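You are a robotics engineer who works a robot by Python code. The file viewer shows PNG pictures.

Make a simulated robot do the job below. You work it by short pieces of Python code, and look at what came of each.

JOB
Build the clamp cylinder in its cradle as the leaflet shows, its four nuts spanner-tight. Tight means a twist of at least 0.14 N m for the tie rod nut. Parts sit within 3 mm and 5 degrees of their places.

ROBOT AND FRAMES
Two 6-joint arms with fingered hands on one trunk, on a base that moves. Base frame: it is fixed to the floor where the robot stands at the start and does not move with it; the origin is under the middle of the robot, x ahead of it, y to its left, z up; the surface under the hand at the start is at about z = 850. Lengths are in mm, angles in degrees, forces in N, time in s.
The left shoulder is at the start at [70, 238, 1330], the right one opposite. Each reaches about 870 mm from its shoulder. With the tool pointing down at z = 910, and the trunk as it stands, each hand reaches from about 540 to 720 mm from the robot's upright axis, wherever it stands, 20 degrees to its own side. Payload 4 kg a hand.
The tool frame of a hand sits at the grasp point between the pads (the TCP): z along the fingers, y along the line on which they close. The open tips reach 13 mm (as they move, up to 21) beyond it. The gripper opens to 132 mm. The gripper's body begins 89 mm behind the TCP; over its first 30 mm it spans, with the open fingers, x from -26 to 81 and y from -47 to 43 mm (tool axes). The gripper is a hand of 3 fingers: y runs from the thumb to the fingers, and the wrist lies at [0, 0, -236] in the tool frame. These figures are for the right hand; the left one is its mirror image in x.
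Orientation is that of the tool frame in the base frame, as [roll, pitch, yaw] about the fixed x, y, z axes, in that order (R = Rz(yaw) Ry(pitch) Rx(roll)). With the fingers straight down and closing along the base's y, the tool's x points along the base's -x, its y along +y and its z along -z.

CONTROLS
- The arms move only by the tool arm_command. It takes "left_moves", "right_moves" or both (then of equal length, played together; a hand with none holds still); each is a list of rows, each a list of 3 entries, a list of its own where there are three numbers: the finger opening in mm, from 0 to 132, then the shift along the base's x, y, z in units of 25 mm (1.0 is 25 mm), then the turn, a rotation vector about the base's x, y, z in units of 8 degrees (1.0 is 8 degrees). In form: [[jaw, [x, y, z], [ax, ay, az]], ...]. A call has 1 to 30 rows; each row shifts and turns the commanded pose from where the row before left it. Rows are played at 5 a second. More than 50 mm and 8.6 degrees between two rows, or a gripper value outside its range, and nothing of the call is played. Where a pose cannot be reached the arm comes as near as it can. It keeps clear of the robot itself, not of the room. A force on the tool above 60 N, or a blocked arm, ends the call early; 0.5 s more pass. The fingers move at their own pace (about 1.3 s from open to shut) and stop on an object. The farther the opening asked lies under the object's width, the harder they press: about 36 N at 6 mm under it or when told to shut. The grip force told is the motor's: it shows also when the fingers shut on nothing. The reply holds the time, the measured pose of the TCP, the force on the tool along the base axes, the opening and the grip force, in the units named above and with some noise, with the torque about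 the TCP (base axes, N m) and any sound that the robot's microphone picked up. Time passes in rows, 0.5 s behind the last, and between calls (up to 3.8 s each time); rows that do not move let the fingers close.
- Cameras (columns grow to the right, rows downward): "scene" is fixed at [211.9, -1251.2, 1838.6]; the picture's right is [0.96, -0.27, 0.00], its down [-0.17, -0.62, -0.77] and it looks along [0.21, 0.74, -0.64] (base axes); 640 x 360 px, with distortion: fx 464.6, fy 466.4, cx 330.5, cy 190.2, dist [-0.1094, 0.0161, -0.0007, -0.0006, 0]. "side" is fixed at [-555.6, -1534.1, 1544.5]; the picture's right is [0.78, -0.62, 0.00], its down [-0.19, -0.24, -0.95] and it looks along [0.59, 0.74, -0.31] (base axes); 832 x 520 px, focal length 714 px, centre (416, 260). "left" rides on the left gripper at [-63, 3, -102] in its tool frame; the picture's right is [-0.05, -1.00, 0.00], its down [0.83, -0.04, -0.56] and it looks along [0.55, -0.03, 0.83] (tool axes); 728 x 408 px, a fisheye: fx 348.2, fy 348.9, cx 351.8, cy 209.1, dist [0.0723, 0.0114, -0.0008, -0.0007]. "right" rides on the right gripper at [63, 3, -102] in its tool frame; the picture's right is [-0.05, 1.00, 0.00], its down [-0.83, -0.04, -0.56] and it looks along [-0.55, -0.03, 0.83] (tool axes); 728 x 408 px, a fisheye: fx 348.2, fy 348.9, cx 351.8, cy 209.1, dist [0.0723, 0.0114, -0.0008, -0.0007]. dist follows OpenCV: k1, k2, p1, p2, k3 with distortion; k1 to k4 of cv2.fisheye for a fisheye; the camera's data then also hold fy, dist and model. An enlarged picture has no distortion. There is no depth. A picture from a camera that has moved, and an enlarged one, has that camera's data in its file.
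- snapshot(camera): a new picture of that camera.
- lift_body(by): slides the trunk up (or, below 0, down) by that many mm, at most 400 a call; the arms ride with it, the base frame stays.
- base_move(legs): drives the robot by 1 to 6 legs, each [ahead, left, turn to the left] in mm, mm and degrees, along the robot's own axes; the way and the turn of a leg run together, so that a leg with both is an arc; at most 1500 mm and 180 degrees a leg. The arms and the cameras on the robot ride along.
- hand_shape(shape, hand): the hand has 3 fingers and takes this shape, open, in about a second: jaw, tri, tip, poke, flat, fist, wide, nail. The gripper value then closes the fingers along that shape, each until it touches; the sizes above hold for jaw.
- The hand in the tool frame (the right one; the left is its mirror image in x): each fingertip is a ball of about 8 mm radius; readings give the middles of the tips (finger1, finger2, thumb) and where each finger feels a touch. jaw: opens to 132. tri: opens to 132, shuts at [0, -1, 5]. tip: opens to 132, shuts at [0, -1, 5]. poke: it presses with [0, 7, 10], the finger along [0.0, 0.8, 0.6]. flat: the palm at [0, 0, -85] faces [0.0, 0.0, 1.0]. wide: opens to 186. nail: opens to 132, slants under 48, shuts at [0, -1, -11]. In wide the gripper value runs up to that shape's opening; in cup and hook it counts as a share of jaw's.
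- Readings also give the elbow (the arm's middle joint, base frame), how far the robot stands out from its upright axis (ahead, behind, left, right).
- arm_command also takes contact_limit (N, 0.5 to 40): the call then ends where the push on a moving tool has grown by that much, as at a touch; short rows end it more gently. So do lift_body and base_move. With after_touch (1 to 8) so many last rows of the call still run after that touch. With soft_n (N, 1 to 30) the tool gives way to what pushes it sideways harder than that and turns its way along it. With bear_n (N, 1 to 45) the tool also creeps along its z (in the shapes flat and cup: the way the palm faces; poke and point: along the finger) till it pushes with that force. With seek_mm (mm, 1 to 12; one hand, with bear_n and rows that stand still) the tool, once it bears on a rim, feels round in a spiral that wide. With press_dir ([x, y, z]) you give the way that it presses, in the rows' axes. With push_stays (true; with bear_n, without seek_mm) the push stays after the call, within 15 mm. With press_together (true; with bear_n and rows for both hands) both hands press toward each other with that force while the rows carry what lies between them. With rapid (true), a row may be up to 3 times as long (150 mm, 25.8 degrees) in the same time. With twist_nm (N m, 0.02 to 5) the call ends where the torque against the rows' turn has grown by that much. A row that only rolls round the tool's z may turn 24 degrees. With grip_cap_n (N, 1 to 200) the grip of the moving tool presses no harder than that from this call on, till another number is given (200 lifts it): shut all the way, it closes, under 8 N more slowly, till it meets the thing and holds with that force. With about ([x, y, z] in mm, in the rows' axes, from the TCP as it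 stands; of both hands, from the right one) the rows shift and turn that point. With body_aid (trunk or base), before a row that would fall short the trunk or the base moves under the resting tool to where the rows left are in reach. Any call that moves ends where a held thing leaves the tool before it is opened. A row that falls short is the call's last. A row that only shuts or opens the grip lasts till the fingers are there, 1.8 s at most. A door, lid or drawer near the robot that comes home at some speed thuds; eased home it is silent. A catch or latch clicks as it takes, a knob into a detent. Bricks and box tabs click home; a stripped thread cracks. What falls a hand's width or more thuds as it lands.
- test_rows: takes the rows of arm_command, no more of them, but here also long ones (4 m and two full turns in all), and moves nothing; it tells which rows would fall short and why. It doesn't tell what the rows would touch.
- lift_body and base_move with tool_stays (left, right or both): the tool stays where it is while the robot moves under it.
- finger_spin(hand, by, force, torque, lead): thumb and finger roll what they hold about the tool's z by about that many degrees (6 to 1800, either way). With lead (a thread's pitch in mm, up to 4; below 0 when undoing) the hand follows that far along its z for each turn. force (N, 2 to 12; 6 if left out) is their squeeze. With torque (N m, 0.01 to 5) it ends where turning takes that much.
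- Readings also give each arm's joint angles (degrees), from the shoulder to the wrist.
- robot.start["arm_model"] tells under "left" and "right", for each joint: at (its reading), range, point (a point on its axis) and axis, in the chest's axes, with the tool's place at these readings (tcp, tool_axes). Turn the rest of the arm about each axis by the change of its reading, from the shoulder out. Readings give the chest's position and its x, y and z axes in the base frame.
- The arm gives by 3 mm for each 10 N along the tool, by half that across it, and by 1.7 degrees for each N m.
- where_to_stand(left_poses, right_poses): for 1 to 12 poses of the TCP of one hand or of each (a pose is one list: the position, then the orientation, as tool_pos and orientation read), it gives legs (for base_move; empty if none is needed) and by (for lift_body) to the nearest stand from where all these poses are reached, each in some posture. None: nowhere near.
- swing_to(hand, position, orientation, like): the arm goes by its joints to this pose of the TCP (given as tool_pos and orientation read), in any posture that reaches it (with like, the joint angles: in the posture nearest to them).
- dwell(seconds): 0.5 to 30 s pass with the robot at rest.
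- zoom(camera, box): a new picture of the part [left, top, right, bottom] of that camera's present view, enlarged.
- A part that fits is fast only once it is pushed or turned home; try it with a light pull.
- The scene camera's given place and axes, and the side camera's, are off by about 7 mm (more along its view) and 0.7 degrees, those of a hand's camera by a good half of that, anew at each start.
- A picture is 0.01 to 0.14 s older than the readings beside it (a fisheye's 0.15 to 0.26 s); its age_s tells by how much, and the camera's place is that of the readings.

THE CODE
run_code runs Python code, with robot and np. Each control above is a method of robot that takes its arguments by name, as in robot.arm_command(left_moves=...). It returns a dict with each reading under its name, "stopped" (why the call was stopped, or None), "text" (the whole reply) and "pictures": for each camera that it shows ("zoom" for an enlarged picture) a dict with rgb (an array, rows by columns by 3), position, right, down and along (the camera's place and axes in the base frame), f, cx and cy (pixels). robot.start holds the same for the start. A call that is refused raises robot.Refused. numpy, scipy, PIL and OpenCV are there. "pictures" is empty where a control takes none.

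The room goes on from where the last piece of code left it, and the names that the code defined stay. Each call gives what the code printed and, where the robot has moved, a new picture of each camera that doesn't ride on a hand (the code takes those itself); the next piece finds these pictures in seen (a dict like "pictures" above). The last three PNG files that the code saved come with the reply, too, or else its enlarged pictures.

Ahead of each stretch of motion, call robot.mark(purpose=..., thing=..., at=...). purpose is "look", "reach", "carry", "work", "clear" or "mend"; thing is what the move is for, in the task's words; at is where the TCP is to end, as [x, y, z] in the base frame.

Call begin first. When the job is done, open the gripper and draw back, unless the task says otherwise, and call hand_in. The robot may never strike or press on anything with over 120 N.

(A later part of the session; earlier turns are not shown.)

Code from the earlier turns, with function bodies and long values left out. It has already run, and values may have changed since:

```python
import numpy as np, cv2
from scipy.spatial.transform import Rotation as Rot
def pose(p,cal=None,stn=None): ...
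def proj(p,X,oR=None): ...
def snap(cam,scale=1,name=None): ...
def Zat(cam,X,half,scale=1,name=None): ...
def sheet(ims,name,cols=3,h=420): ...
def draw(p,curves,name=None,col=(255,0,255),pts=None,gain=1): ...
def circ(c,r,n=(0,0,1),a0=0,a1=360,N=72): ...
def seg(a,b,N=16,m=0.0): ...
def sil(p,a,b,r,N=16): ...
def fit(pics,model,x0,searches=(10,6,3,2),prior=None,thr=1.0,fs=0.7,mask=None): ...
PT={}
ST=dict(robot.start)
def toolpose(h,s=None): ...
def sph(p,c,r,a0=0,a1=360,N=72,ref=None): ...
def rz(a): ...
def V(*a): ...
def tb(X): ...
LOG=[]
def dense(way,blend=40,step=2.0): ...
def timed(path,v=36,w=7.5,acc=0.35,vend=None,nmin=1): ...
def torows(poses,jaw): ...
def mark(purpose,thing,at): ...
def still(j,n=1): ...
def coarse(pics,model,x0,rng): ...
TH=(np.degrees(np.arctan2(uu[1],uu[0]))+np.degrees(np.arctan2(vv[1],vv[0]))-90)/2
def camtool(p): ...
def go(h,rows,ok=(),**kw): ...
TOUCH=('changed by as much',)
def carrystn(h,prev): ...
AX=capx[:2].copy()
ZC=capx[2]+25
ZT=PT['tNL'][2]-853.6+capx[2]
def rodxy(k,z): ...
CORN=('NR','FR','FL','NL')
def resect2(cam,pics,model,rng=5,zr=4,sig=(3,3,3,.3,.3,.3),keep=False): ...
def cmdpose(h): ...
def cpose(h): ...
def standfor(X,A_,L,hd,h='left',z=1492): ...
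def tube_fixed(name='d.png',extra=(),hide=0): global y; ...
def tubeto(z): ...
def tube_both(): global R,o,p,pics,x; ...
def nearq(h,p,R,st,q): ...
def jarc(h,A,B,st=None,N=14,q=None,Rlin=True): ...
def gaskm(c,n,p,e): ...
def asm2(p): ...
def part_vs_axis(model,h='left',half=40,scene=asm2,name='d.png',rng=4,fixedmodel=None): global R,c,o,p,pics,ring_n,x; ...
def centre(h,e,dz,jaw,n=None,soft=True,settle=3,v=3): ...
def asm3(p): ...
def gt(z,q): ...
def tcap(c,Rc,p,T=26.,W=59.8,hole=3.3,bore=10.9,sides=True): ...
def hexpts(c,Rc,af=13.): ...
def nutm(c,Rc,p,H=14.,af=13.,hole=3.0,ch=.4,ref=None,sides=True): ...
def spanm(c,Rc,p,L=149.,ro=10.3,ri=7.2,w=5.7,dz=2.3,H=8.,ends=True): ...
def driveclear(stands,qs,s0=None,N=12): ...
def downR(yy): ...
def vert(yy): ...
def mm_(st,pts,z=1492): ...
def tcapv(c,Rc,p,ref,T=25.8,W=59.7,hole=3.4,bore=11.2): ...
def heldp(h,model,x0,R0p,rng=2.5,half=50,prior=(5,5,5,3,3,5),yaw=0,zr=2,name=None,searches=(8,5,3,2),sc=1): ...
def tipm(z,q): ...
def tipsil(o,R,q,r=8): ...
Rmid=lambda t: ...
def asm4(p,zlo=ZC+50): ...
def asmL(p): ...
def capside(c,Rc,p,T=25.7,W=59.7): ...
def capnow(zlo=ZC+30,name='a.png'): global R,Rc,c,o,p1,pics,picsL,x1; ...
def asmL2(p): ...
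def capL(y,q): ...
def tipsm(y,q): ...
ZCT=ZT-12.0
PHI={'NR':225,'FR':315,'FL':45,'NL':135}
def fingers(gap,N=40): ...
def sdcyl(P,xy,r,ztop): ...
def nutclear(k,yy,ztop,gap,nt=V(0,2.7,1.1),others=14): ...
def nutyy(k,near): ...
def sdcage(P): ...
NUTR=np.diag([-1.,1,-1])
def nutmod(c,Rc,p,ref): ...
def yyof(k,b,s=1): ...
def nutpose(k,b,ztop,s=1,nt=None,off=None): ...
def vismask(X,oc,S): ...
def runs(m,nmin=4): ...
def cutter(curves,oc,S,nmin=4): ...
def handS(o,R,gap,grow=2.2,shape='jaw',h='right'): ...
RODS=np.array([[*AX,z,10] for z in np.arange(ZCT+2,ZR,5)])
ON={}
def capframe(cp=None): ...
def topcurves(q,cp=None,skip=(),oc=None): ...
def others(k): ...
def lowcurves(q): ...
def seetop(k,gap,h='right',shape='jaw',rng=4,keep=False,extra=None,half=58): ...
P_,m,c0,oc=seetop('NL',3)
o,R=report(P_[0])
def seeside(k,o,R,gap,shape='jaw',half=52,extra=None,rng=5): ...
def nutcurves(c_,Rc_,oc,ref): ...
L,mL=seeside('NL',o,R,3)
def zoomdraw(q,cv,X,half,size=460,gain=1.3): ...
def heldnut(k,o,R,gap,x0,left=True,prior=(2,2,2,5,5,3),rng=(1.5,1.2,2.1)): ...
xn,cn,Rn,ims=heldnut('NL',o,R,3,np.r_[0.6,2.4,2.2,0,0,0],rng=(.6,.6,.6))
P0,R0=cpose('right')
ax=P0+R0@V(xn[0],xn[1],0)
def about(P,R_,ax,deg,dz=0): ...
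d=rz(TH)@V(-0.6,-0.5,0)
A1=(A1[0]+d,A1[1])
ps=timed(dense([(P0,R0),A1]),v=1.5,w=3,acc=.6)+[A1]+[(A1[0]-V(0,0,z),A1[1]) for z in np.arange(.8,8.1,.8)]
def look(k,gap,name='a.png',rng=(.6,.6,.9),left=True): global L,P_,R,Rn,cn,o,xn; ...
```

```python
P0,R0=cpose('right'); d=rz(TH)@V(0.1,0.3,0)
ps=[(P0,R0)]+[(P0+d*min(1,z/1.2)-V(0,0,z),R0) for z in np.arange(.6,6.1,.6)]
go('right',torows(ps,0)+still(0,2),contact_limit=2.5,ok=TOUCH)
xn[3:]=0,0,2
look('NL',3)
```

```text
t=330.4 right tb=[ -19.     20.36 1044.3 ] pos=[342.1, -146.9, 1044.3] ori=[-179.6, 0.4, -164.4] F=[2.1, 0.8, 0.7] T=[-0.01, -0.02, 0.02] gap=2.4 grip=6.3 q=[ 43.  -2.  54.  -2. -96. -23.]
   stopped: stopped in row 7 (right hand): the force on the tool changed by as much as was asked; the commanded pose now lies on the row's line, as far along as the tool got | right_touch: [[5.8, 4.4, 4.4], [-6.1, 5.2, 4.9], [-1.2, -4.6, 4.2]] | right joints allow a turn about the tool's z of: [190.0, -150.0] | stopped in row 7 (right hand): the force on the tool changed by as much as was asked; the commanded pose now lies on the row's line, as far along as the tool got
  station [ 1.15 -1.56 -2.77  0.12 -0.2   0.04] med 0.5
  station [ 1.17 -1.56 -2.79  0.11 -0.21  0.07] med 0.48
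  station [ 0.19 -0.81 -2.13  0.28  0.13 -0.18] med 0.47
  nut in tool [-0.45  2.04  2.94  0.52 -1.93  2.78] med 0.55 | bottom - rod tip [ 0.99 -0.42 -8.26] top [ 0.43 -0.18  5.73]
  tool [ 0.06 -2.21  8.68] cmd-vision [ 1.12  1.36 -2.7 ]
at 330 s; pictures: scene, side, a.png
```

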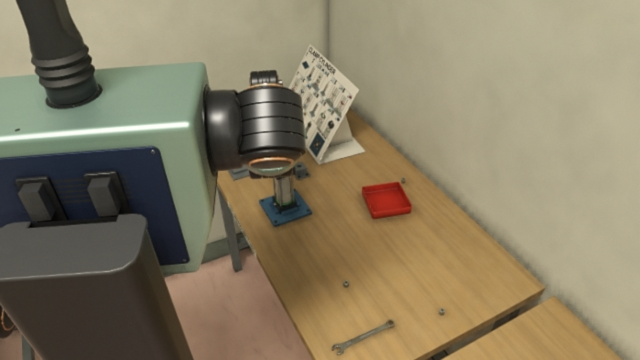

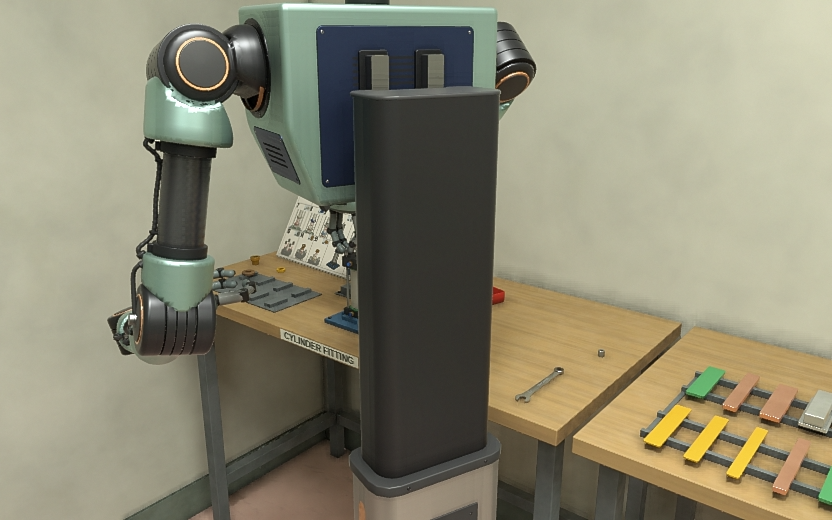

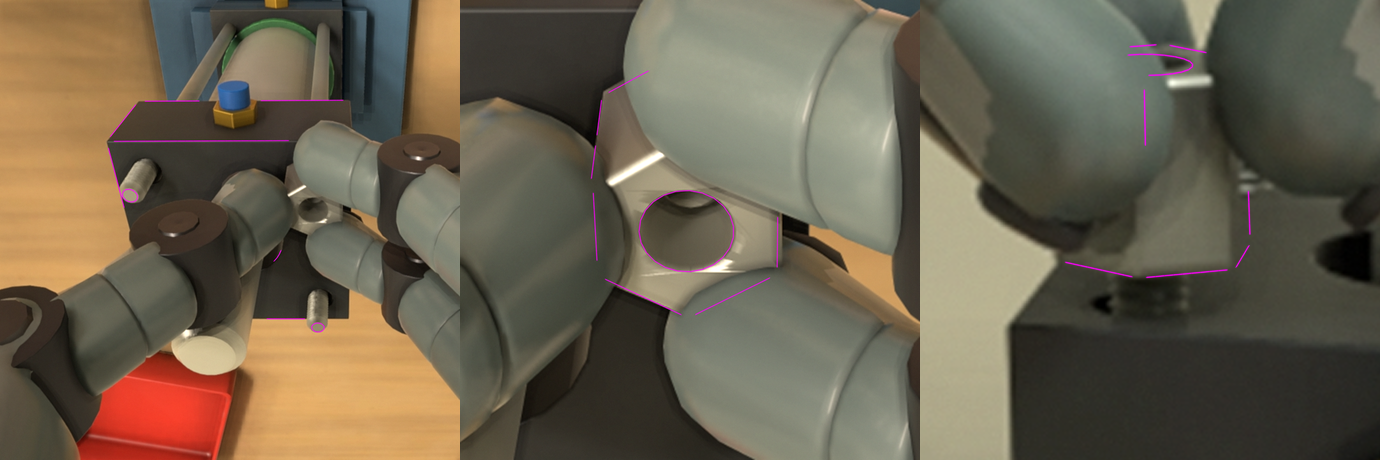

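```python
def roll(j,deg,Rz_): return [j,[0,0,0],[float(v) for v in Rz_*deg/8]]   # deg>0: clockwise from above
def shiftrow(j,d): return [j,[float(v)/25 for v in d],[0,0,0]]
def bear(k,s=1):
    R_=toolpose('right')[1]; yy=np.degrees(np.arctan2(R_[1,1],R_[0,1]))-TH; return s*((yy-PHI[k]-180+180)%360-180)
print(bear('NL'))
NA=V(-0.4,2.2,3)
P0,R0=cpose('right'); zt=V(0,0,-1)
mark('work','tie rod nut',P0-V(0,0,4))
rows=[shiftrow(0,rz(TH)@V(.3,0,-.3))]+[roll(0,a,zt) for a in(7,15,15,15,7)]+still(0,2)
go('right',rows,ok=('torque','twist'),about=[float(v) for v in R0@NA],twist_nm=0.1)
print(bear('NL')); look('NL',3)
```

```text
138.09284382881032
t=332.1 right tb=[ -22.41   22.55 1044.  ] pos=[338.3, -145.5, 1044.0] ori=[179.9, 0.5, 136.3] F=[1.5, -0.9, 1.0] T=[0.01, 0.03, -0.01] gap=2.0 grip=6.8 q=[ 43.  -2.  53.  -2. -96.  37.]
   stopped: None | left_mean force: [-0.16, 0.01, 0.02] | right_mean force: [0.65, -1.5, 0.95] | right_touch: [[5.9, 4.4, 5.1], [-5.7, 4.9, 4.5], [0.1, -4.2, 4.0]] | right joints allow a turn about the tool's z of: [130.0, -200.0]
78.79650903273182
  station [-1.66  1.1  -1.08  0.26 -0.18 -0.02] med 0.53
  station [-1.69  1.29 -1.01  0.32 -0.17 -0.03] med 0.45
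  station [ 0.62 -0.24 -1.75  0.35  0.07 -0.17] med 0.47
  nut in tool [-0.58  2.02  3.43  1.12 -1.65  1.2 ] med 0.55 | bottom - rod tip [ 0.45 -1.08 -8.61] top [ 0.41 -0.52  5.37]
  tool [-1.6  -1.15  8.8 ] cmd-vision [ 1.6   1.53 -3.5 ]
at 332 s; pictures: scene, side, a.png
```

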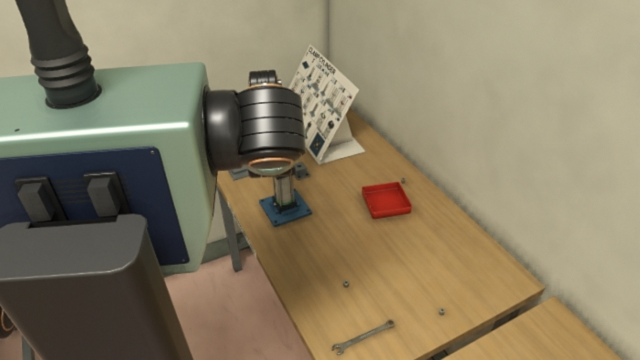

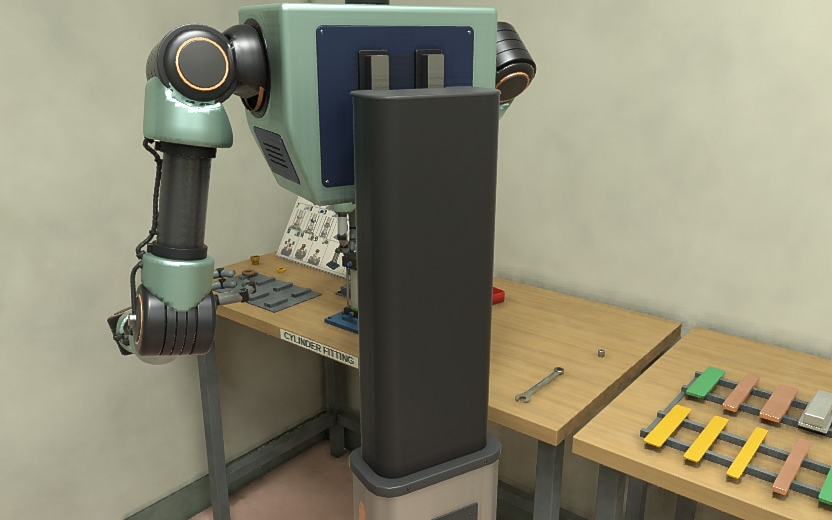

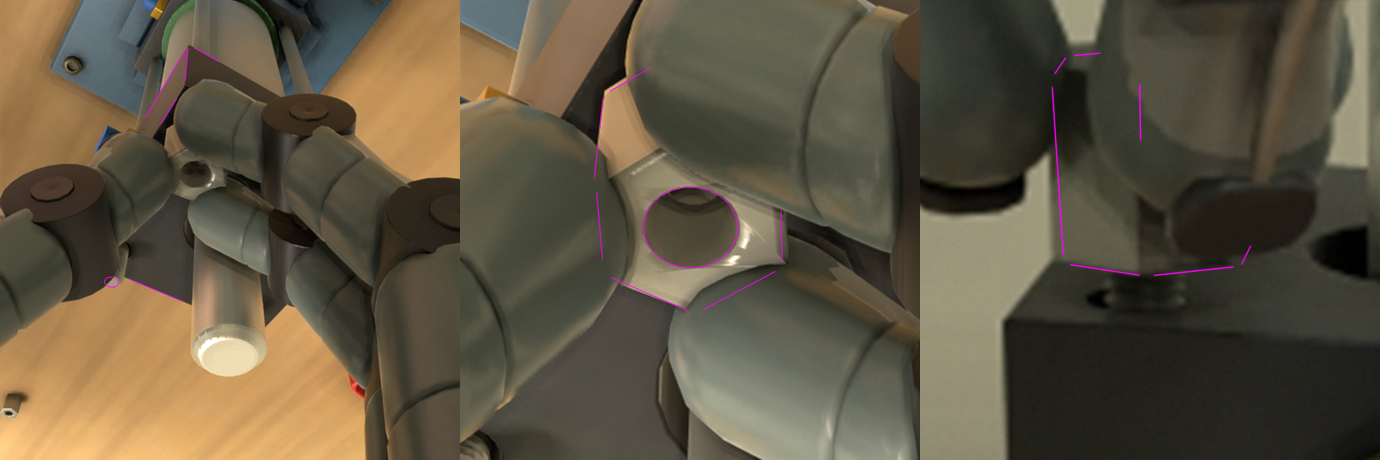

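```python
q=Zat('left',o,30); T_=np.array(ST['right_fingertips']); print(T_)
cv=[sph(q,o+R@t,8) for t in T_]+[seg(o+R@V(t[0],t[1],z),o+R@V(t[0],t[1]+np.sign(t[1])*10,z)) for t in T_ for z in(13,16)]
sheet([zoomdraw(q,cv,o-V(0,0,5),30,600),zoomdraw(q,[],o-V(0,0,5),30,600)],'a.png',2,600)
```

```text
[[ 12.1   6.4   5.5]
 [-12.7   8.    4.4]
 [  0.6 -11.    3.5]]
at 332 s; pictures: a.png
```

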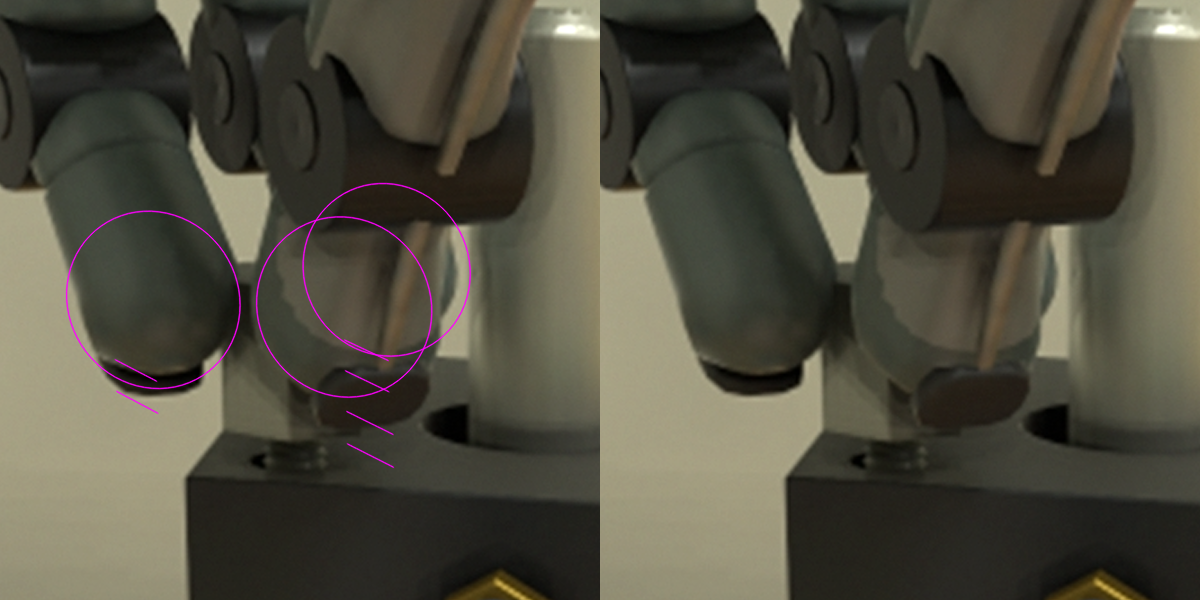

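```python
def cycle(lead=1/6,fast=True,d=V(0,0,0),back=60,fwd=60):
    b=back/60; f=fwd/60
    r=still(14,1)+[[14,[float(v)/25 for v in d-V(0,0,lead)],[0,0,float(8*b)/8]]]+[roll(14,-a*b,zt) for a in(22,22,8)]+still(0,1)
    return r+[roll(0,a*f,zt) for a in((8,22,22,8) if fast else (6,9,9,9,9,9,9))]
def strokes(rows,tw=0.08,cap=8):
    R0=toolpose('right')[1]; t0=ST['t']
    go('right',rows,ok=('torque','twist'),about=[float(v) for v in R0@NA],twist_nm=tw,grip_cap_n=cap)
NS=1
strokes(cycle(.5)+cycle()+cycle(),tw=.1); NS+=3
print(bear('NL')); look('NL',2)
```

```text
t=343.7 right tb=[ -22.67   20.46 1042.5 ] pos=[338.5, -147.6, 1042.5] ori=[-179.8, 0.7, 136.9] F=[-0.3, -0.7, -0.2] T=[-0.02, -0.03, 0.01] gap=2.2 grip=8.5 q=[ 43.  -2.  52.  -2. -96.  36.]
   stopped: None | right_touch: [[6.3, 4.5, 4.8], [-6.8, 5.6, 5.5], [0.6, -2.6, 3.9]] | right joints allow a turn about the tool's z of: [130.0, -200.0]
79.39319296820628
  station [-0.74 -0.17 -2.79 -0.   -0.35  0.31] med 0.51
  station [-0.75 -0.12 -2.7   0.01 -0.34  0.29] med 0.47
  station [ 0.25 -1.27 -1.55  0.25  0.13 -0.23] med 0.52
  nut in tool [-0.77  2.57  2.12  1.14 -0.85  2.1 ] med 0.64 | bottom - rod tip [ 0.26 -0.93 -9.11] top [ 0.36 -0.45  4.88]
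  tool [-2.21 -1.22  7.01] cmd-vision [ 2.04  1.54 -1.93]
at 344 s; pictures: scene, side, a.png
```

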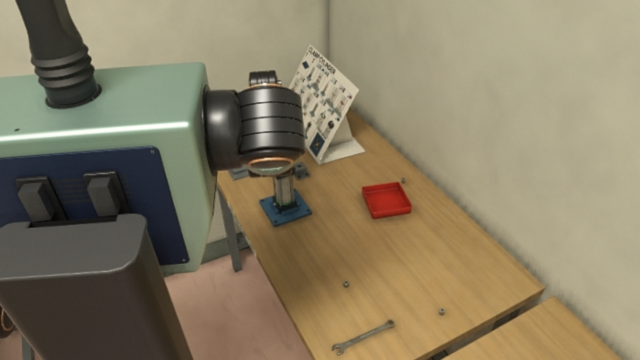

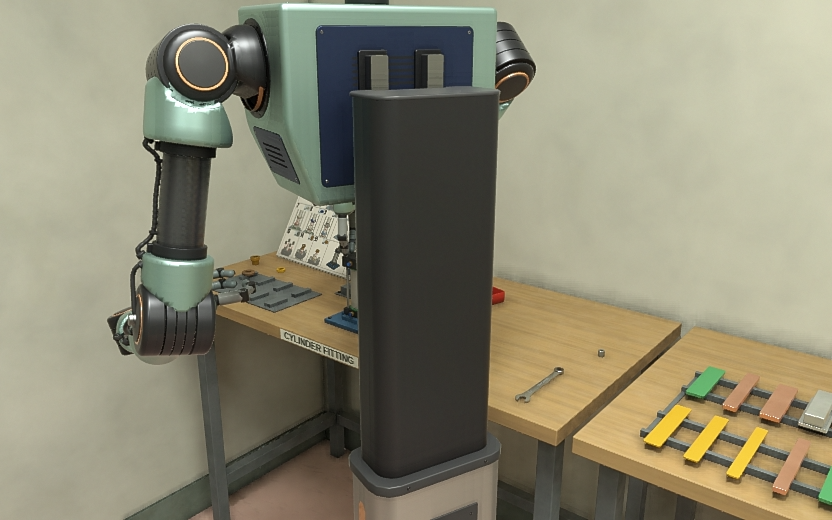

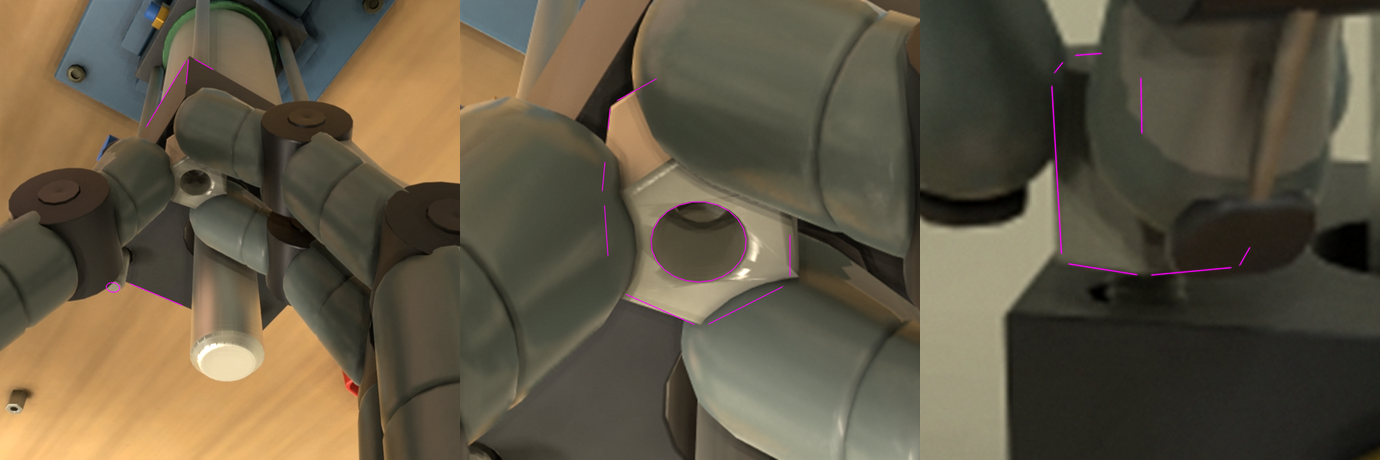

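```python
for i in range(4):
    strokes(cycle(.14)+cycle(.14)+cycle(.14),tw=.09)
    if ST['stopped']: break
    NS+=3
print(NS,bear('NL')); look('NL',2)
```

```text
t=355.4 right tb=[ -22.47   20.42 1042.6 ] pos=[338.7, -147.6, 1042.6] ori=[-179.9, 0.7, 136.6] F=[-0.3, -2.2, 0.1] T=[-0.01, 0.01, 0.01] gap=0.9 grip=8.1 q=[ 43.  -2.  52.  -2. -96.  36.]
   stopped: None | right_touch: [[5.8, 6.5, 4.7], [-7.3, 4.8, 4.6], [1.1, -3.4, 3.9]] | right joints allow a turn about the tool's z of: [130.0, -200.0]
t=366.5 right tb=[ -22.26   22.31 1042.3 ] pos=[338.5, -145.7, 1042.3] ori=[-180.0, 0.7, 136.6] F=[0.1, 0.8, 0.2] T=[0.01, -0.04, 0.02] gap=4.0 grip=5.8 q=[ 43.  -2.  52.  -2. -96.  36.]
   stopped: None | right_touch: [[4.7, 4.2, 3.9], [-7.4, 4.2, 4.4], [1.0, -5.5, 3.5]] | right joints allow a turn about the tool's z of: [130.0, -200.0]
t=377.1 right tb=[ -22.35   22.34 1041.5 ] pos=[338.4, -145.7, 1041.5] ori=[-179.8, 0.6, 136.6] F=[-1.7, 0.7, 0.4] T=[0.0, -0.01, -0.01] gap=4.8 grip=5.7 q=[ 43.  -2.  52.  -2. -96.  36.]
   stopped: None | right_touch: [[5.5, 5.5, 4.7], [-7.5, 5.2, 4.5], [0.8, -5.1, 4.6]] | right joints allow a turn about the tool's z of: [130.0, -200.0]
t=387.8 right tb=[ -23.06   21.47 1040.2 ] pos=[337.9, -146.7, 1040.2] ori=[-180.0, 0.6, 136.5] F=[-0.7, 1.2, -0.1] T=[0.05, 0.01, 0.03] gap=2.7 grip=7.8 q=[ 43.  -2.  52.  -2. -96.  36.]
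   stopped: None | right_touch: [[5.9, 4.7, 4.6], [-6.7, 5.7, 4.7], [0.1, -4.3, 3.8]] | right joints allow a turn about the tool's z of: [130.0, -200.0]
16 78.99563637829596
  station [-4.09 -0.12 -1.24  0.02  0.31 -0.7 ] med 0.54
  station [-4.1  -0.2  -1.28 -0.01  0.31 -0.72] med 0.53
  station [ 1.33 -0.9  -1.74  0.29 -0.   -0.26] med 0.42
  nut in tool [-1.06  2.66  2.69  1.71  0.9   2.31] med 0.45 | bottom - rod tip [ -0.15  -0.53 -11.07] top [ 0.28 -0.35  2.92]
  tool [-2.51 -0.98  5.61] cmd-vision [ 2.04  1.13 -2.34]
at 388 s; pictures: scene, side, a.png
```

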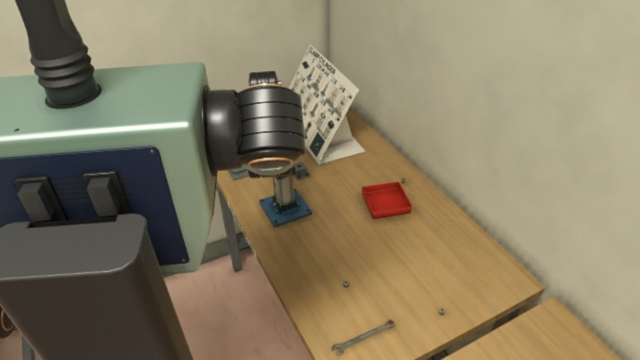

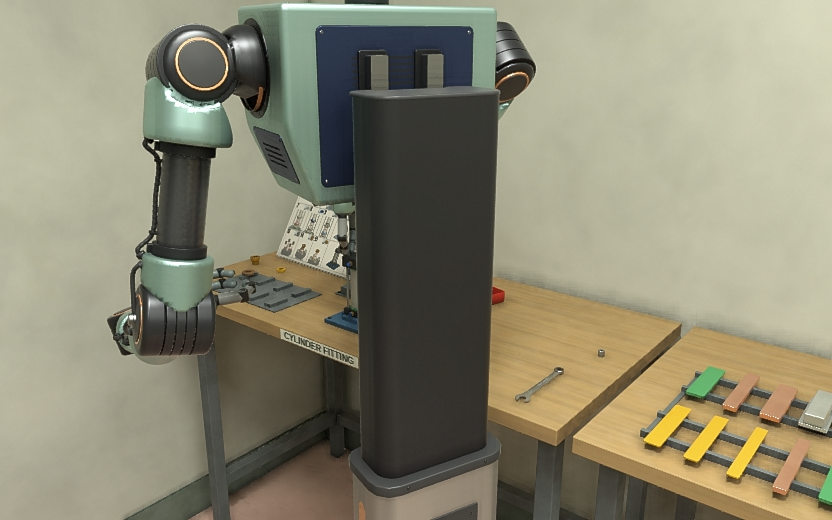

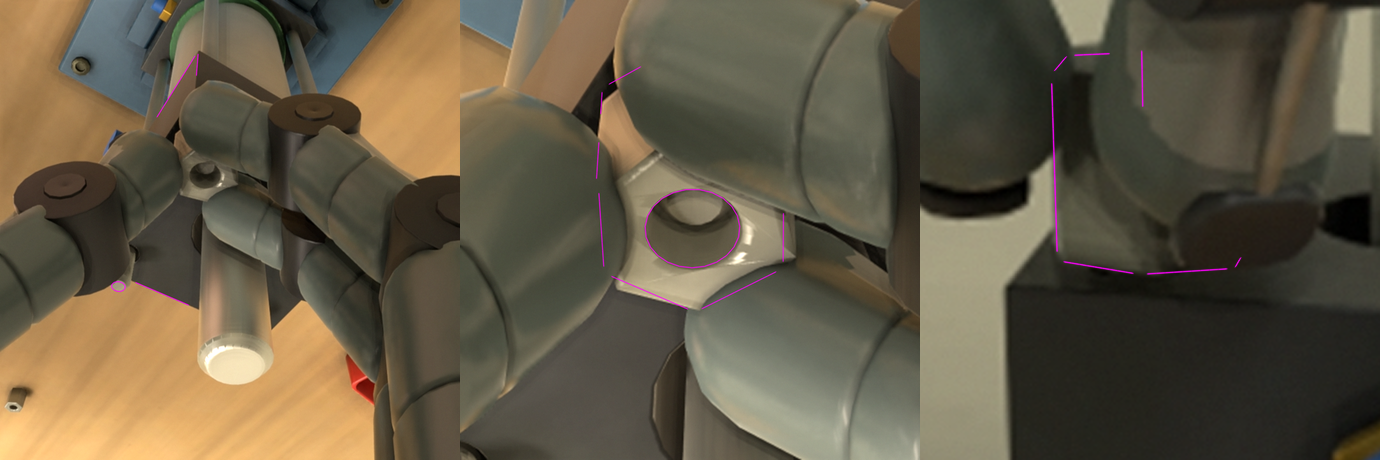

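```python
print(ST['t'], NS, bear('NL'), ST['right_finger_gap'], tb(toolpose('right')[0]), len(LOG), LOG[-1]['t'])
```

```text
387.8 16 78.99563637829596 2.7 [ -23.06   21.47 1040.2 ] 144 387.8
at 388 s; pictures: none, as the robot has not moved
```

```python
mark('work','tie rod nut',cmdpose('right')-V(0,0,1))
strokes(cycle(.14)+cycle(.14)+cycle(.14),tw=.09)
if not ST['stopped']:
    NS+=3
    for i in range(2):
        strokes(cycle(.1,False)+cycle(.1,False),tw=.07)
        if ST['stopped']: break
        NS+=2
print(NS,bear('NL')); look('NL',2)
```

```text
t=398.3 right tb=[ -22.08   23.09 1040.5 ] pos=[338.5, -144.9, 1040.5] ori=[179.9, 0.5, 136.4] F=[-0.3, -1.6, -0.4] T=[-0.01, 0.0, -0.02] gap=3.1 grip=5.4 q=[ 43.  -2.  52.  -2. -95.  36.]
   stopped: None | right_touch: [[4.9, 4.1, 3.8], [-6.8, 5.3, 4.8], [0.9, -3.9, 3.9]] | right joints allow a turn about the tool's z of: [130.0, -200.0]
t=407.2 right tb=[ -21.25   21.78 1039.6 ] pos=[339.6, -146.0, 1039.6] ori=[-179.8, 0.7, 136.6] F=[0.2, -0.4, 0.8] T=[-0.03, -0.01, 0.01] gap=2.9 grip=5.3 q=[ 43.  -2.  52.  -2. -96.  36.]
   stopped: None | right_touch: [[6.2, 5.0, 5.0], [-7.4, 4.8, 5.2], [1.4, -4.2, 3.5]] | right joints allow a turn about the tool's z of: [130.0, -200.0]
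t=416.5 right tb=[ -21.35   21.8  1039.9 ] pos=[339.5, -146.0, 1039.9] ori=[-179.9, 0.5, 136.6] F=[-0.6, 0.9, 2.0] T=[0.01, -0.03, -0.03] gap=1.9 grip=8.2 q=[ 43.  -2.  52.  -2. -96.  36.]
   stopped: None | right_touch: [[5.5, 3.5, 4.9], [-7.3, 5.2, 5.3], [0.4, -3.7, 3.6]] | right joints allow a turn about the tool's z of: [130.0, -200.0]
23 79.09476372386007
  station [-1.92  0.94 -2.31  0.06 -0.06 -0.16] med 0.6
  station [-1.37  1.07 -2.69  0.13 -0.24  0.05] med 0.58
  station [ 1.72 -0.82 -2.03  0.29 -0.   -0.25] med 0.43
  nut in tool [-0.7   2.02  3.66  1.96 -0.46  0.97] med 1.11 | bottom - rod tip [  0.29  -0.72 -11.92] top [ 0.61 -0.26  2.06]
  tool [-1.46 -0.77  5.73] cmd-vision [ 1.45  0.53 -2.85]
at 416 s; pictures: scene, side, a.png
```

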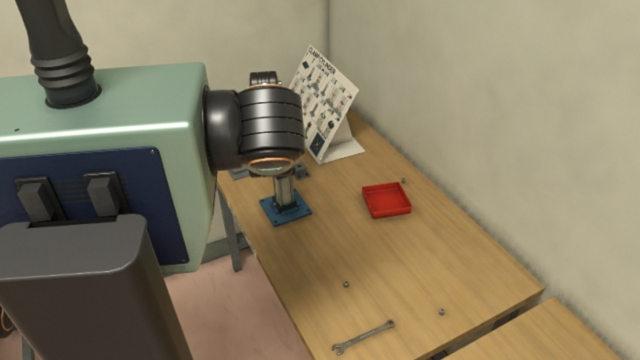

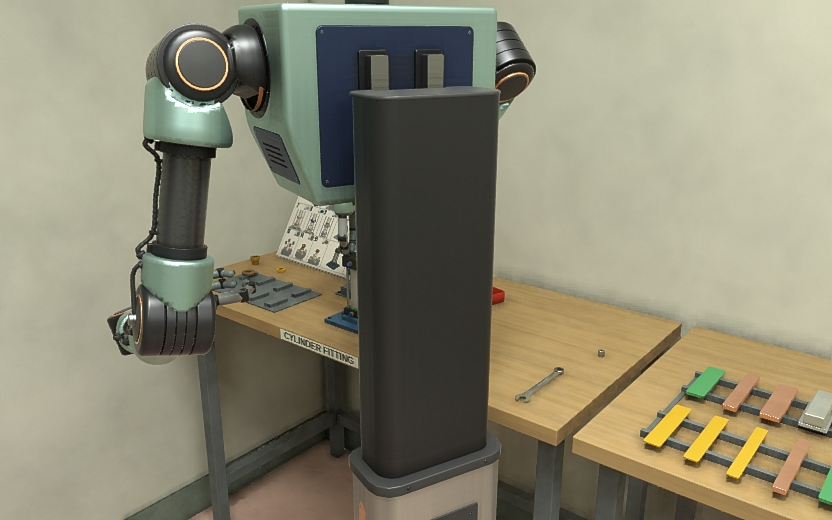

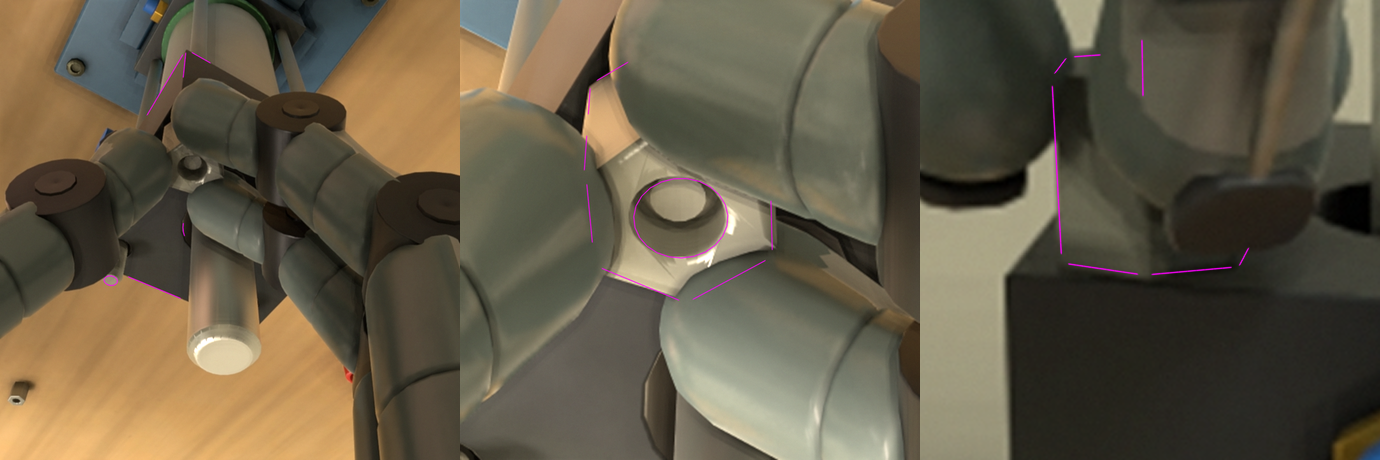

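```python
strokes(cycle(.7,False)+cycle(.1,False),tw=.07)
if not ST['stopped']: NS+=2
print(NS,bear('NL')); look('NL',2)
```

```text
t=425.3 right tb=[ -22.     22.56 1037.8 ] pos=[338.7, -145.4, 1037.8] ori=[-179.8, 0.5, 136.6] F=[0.0, 0.6, 0.5] T=[0.01, -0.02, 0.01] gap=4.1 grip=5.7 q=[ 43.  -2.  52.  -2. -95.  36.]
   stopped: None | right_touch: [[4.4, 5.9, 4.2], [-7.8, 5.2, 6.4], [1.5, -5.5, 3.9]] | right joints allow a turn about the tool's z of: [130.0, -200.0]
25 79.0938910641081
  station [-4.51 -0.65 -1.33 -0.38  1.13 -2.91] med 0.65
  station [-4.45 -0.56 -1.19 -0.35  1.1  -2.88] med 0.64
  station [ 1.71 -3.9  -2.37 -0.04 -0.17  0.02] med 0.43
  nut in tool [-1.19  2.52  2.89  0.67  1.1   0.5 ] med 0.56 | bottom - rod tip [  1.88  -0.61 -15.48] top [ 2.23 -0.42 -1.48]
  tool [-0.48 -0.94  1.43] cmd-vision [0.26 1.19 0.78]
at 425 s; pictures: scene, side, a.png
```

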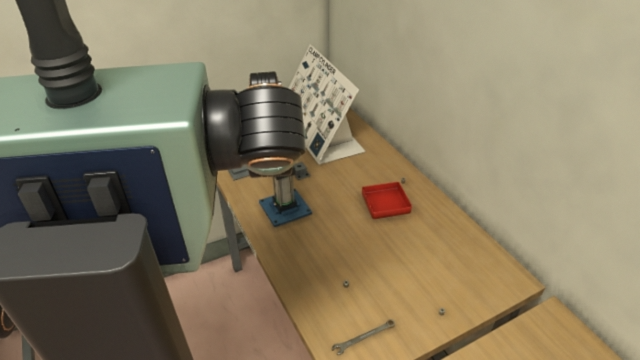

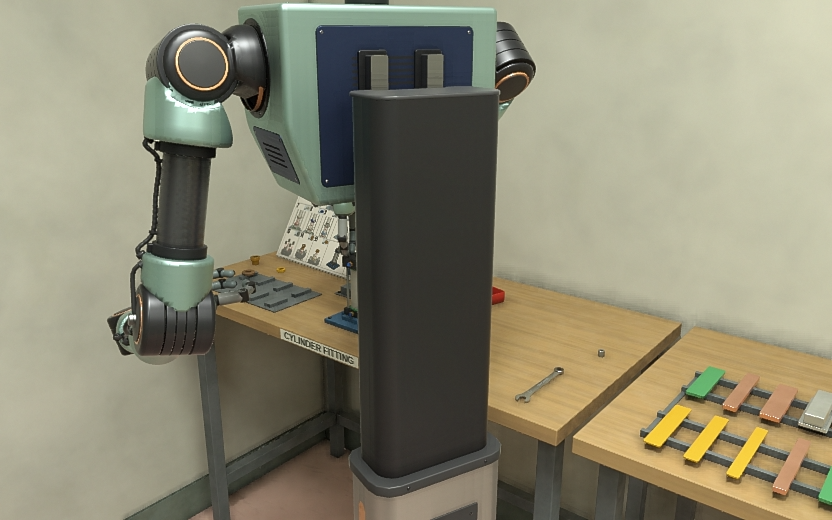

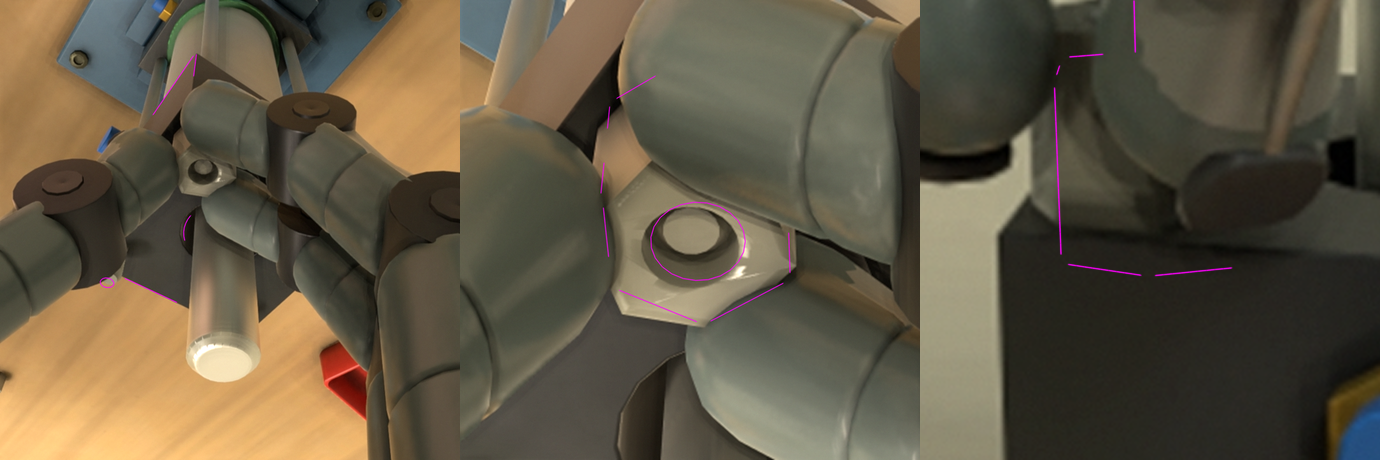

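```python
r=robot.snapshot(camera='left'); print([k for k in r]); print(r['text'][:600])
T=[robot.snapshot(camera='side').get('right_ft_torque') for i in range(4)]; print(T)
q=Zat('left',rodxy('NL',ZCT+5),25); sheet([zoomdraw(q,[],rodxy('NL',ZCT+6),18,600,1.8)],'a.png',1,600)
```

```text
['stopped', 'text', 'taken', 'pictures']
taken
[None, None, None, None]
at 425 s; pictures: a.png
```

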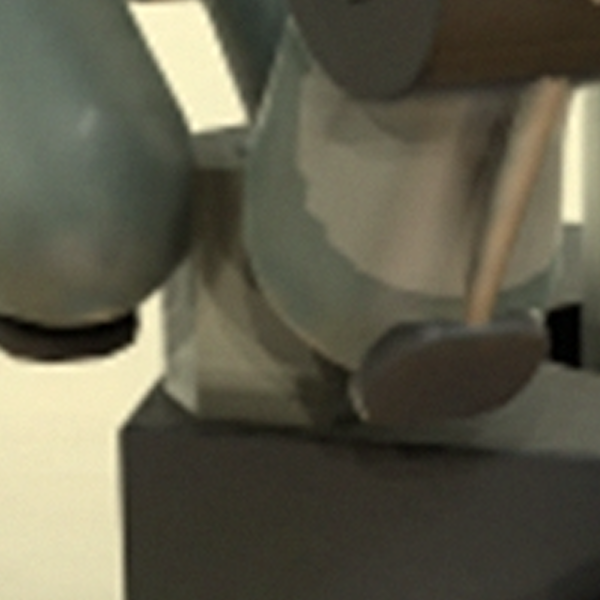

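```python
def nutview(k,half=12):
    a=snap('right'); o_,R_=camtool(a); return Zat('right',o_+R_@V(-.6,2.4,2.8),half)['rgb']
im0=nutview('NL')
strokes(cycle(.0,False),tw=.07,cap=14)
print(bear('NL')); sheet([im0,nutview('NL')],'a.png',2,480)
```

```text
t=430.2 right tb=[ -21.89   22.13 1039.1 ] pos=[338.9, -145.8, 1039.1] ori=[180.0, 0.5, 136.5] F=[-1.6, -2.4, -0.4] T=[0.0, -0.08, 0.01] gap=1.5 grip=13.7 q=[ 43.  -2.  52.  -2. -95.  36.]
   stopped: None | right_touch: [-, [-7.3, 3.9, 7.1], [0.7, 1.8, 2.5]] | right joints allow a turn about the tool's z of: [130.0, -200.0]
78.99563637829596
at 431 s; pictures: scene, side, a.png
```

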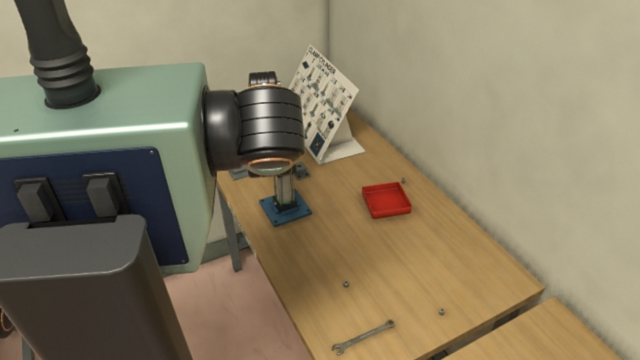

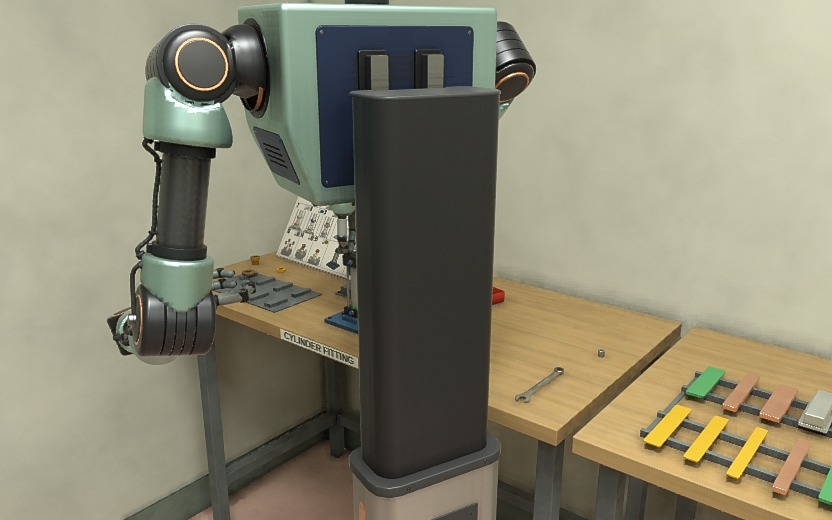

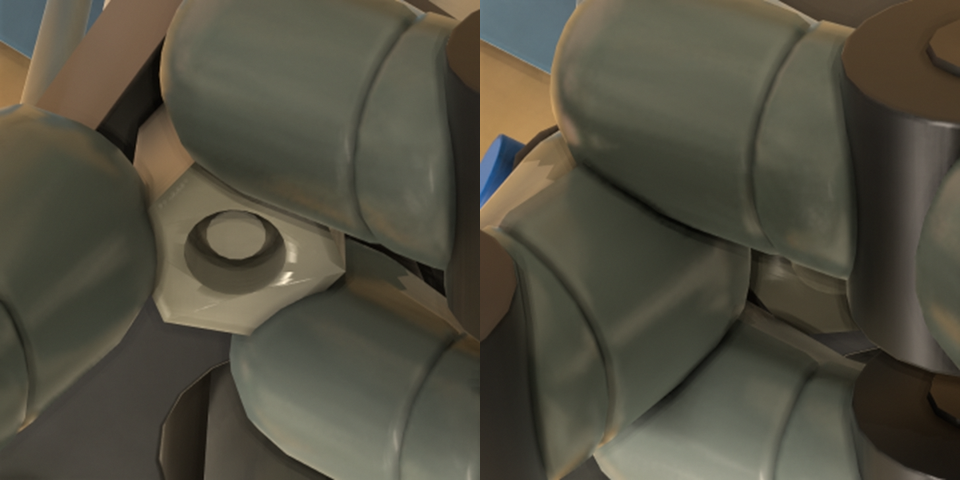

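```python
mark('clear','tie rod nut',cmdpose('right'))
go('right',still(16,1),grip_cap_n=8)
im1=nutview('NL'); q=Zat('left',rodxy('NL',ZCT+5),25)
sheet([im0,im1,zoomdraw(q,[],rodxy('NL',ZCT+6),18,480,1.8)],'a.png',3,460)
```

```text
t=436.4 right tb=[ -24.69   23.36 1045.4 ] pos=[335.9, -145.2, 1045.4] ori=[179.3, 0.4, 136.5] F=[-2.9, -3.1, 10.0] T=[0.16, -0.18, -0.01] gap=18.7 grip=0.0 q=[ 43.  -2.  52.  -2. -95.  37.]
   stopped: None | left_mean force: [-0.06, 0.12, -0.19] | right_mean force: [-2.89, -2.99, 5.87] | right_touch: [[5.9, 23.6, 5.8], [-7.2, 23.5, 4.5], -] | right joints allow a turn about the tool's z of: [130.0, -200.0]
at 437 s; pictures: scene, side, a.png
```

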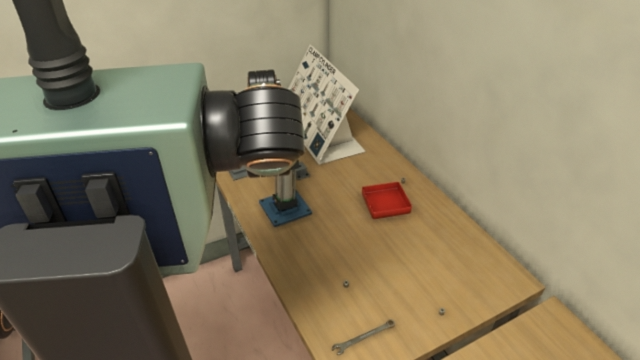

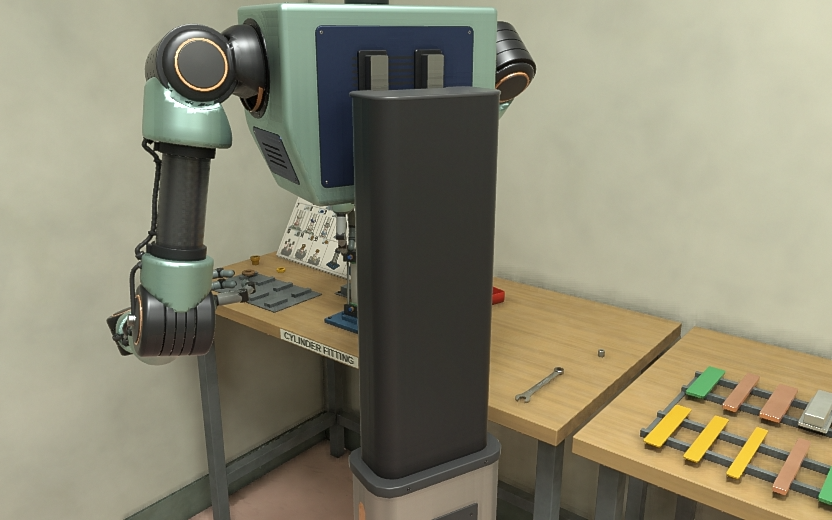

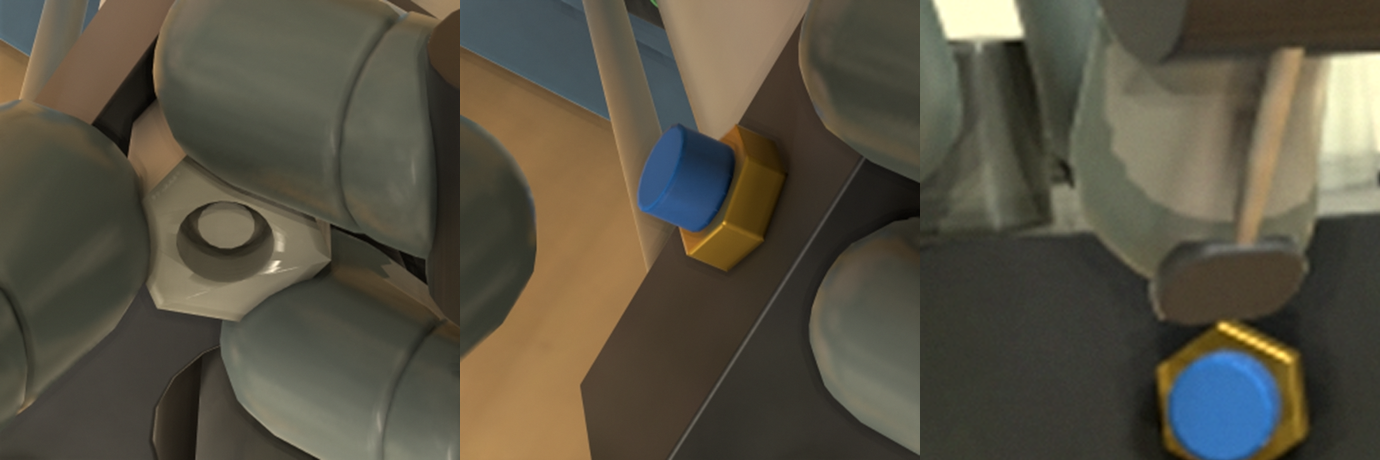

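```python
print(ST['text'])
a=snap('right'); b=Zat('left',V(*AX,960),140); s=Zat('scene',V(*AX,930),110); s2=Zat('side',V(*AX,950),130)
sheet([a['rgb'],draw(b,asm2(b)),s['rgb'],s2['rgb']],'a.png',2,520)
```

```text
t: 436.4
left_tool_pos: [-2.9, -306.8, 1081.1]
left_orientation: [-0.4, 83.8, 13.1]
left_contact_force: [0.2, 0.0, 0.7]
left_mean force: [-0.06, 0.12, -0.19]
left_ft_torque: [-0.01, 0.02, -0.03]
left_finger_gap: 29.4
left_finger_force: 0.1
left_shape: nail
left_fingertips: [[-11.8, 23.3, -11.7], [12.1, 22.8, -11.1], [-0.3, -24.1, -12.0]]
left_joint angles: [-10.6, 10.9, 0.0, 83.3, 113.5, -72.6, -20.1]
left_elbow: [-260.2, -654.5, 1179.2]
right_tool_pos: [335.9, -145.2, 1045.4]
right_orientation: [179.3, 0.4, 136.5]
right_contact_force: [-2.9, -3.1, 10.0]
right_mean force: [-2.89, -2.99, 5.87]
right_ft_torque: [0.16, -0.18, -0.01]
right_finger_gap: 18.7
right_finger_force: 0.0
right_shape: jaw
right_fingertips: [[11.4, 18.3, 5.1], [-11.6, 17.0, 4.9], [0.5, -17.3, 4.7]]
right_touch: [[5.9, 23.6, 5.8], [-7.2, 23.5, 4.5], -]
right_joint angles: [43.3, -2.0, 0.0, 52.4, -2.1, -95.3, 36.6]
right_elbow: [300.1, -461.0, 1279.2]
right joints allow a turn about the tool's z of: [130.0, -200.0]
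trunk travel left (down, up): [-938.0, 2.0]
robot x, y, heading: [29.4, -738.7, 81.9]
stands out: [692.0, 264.0, 366.0, 292.0]
chest position: [27.1, -736.9, 1491.9]
chest axes: [[0.141, 0.99, -0.0002], [-0.99, 0.141, -0.0015], [-0.0015, 0.0004, 1.0]]
at 437 s; pictures: a.png
```

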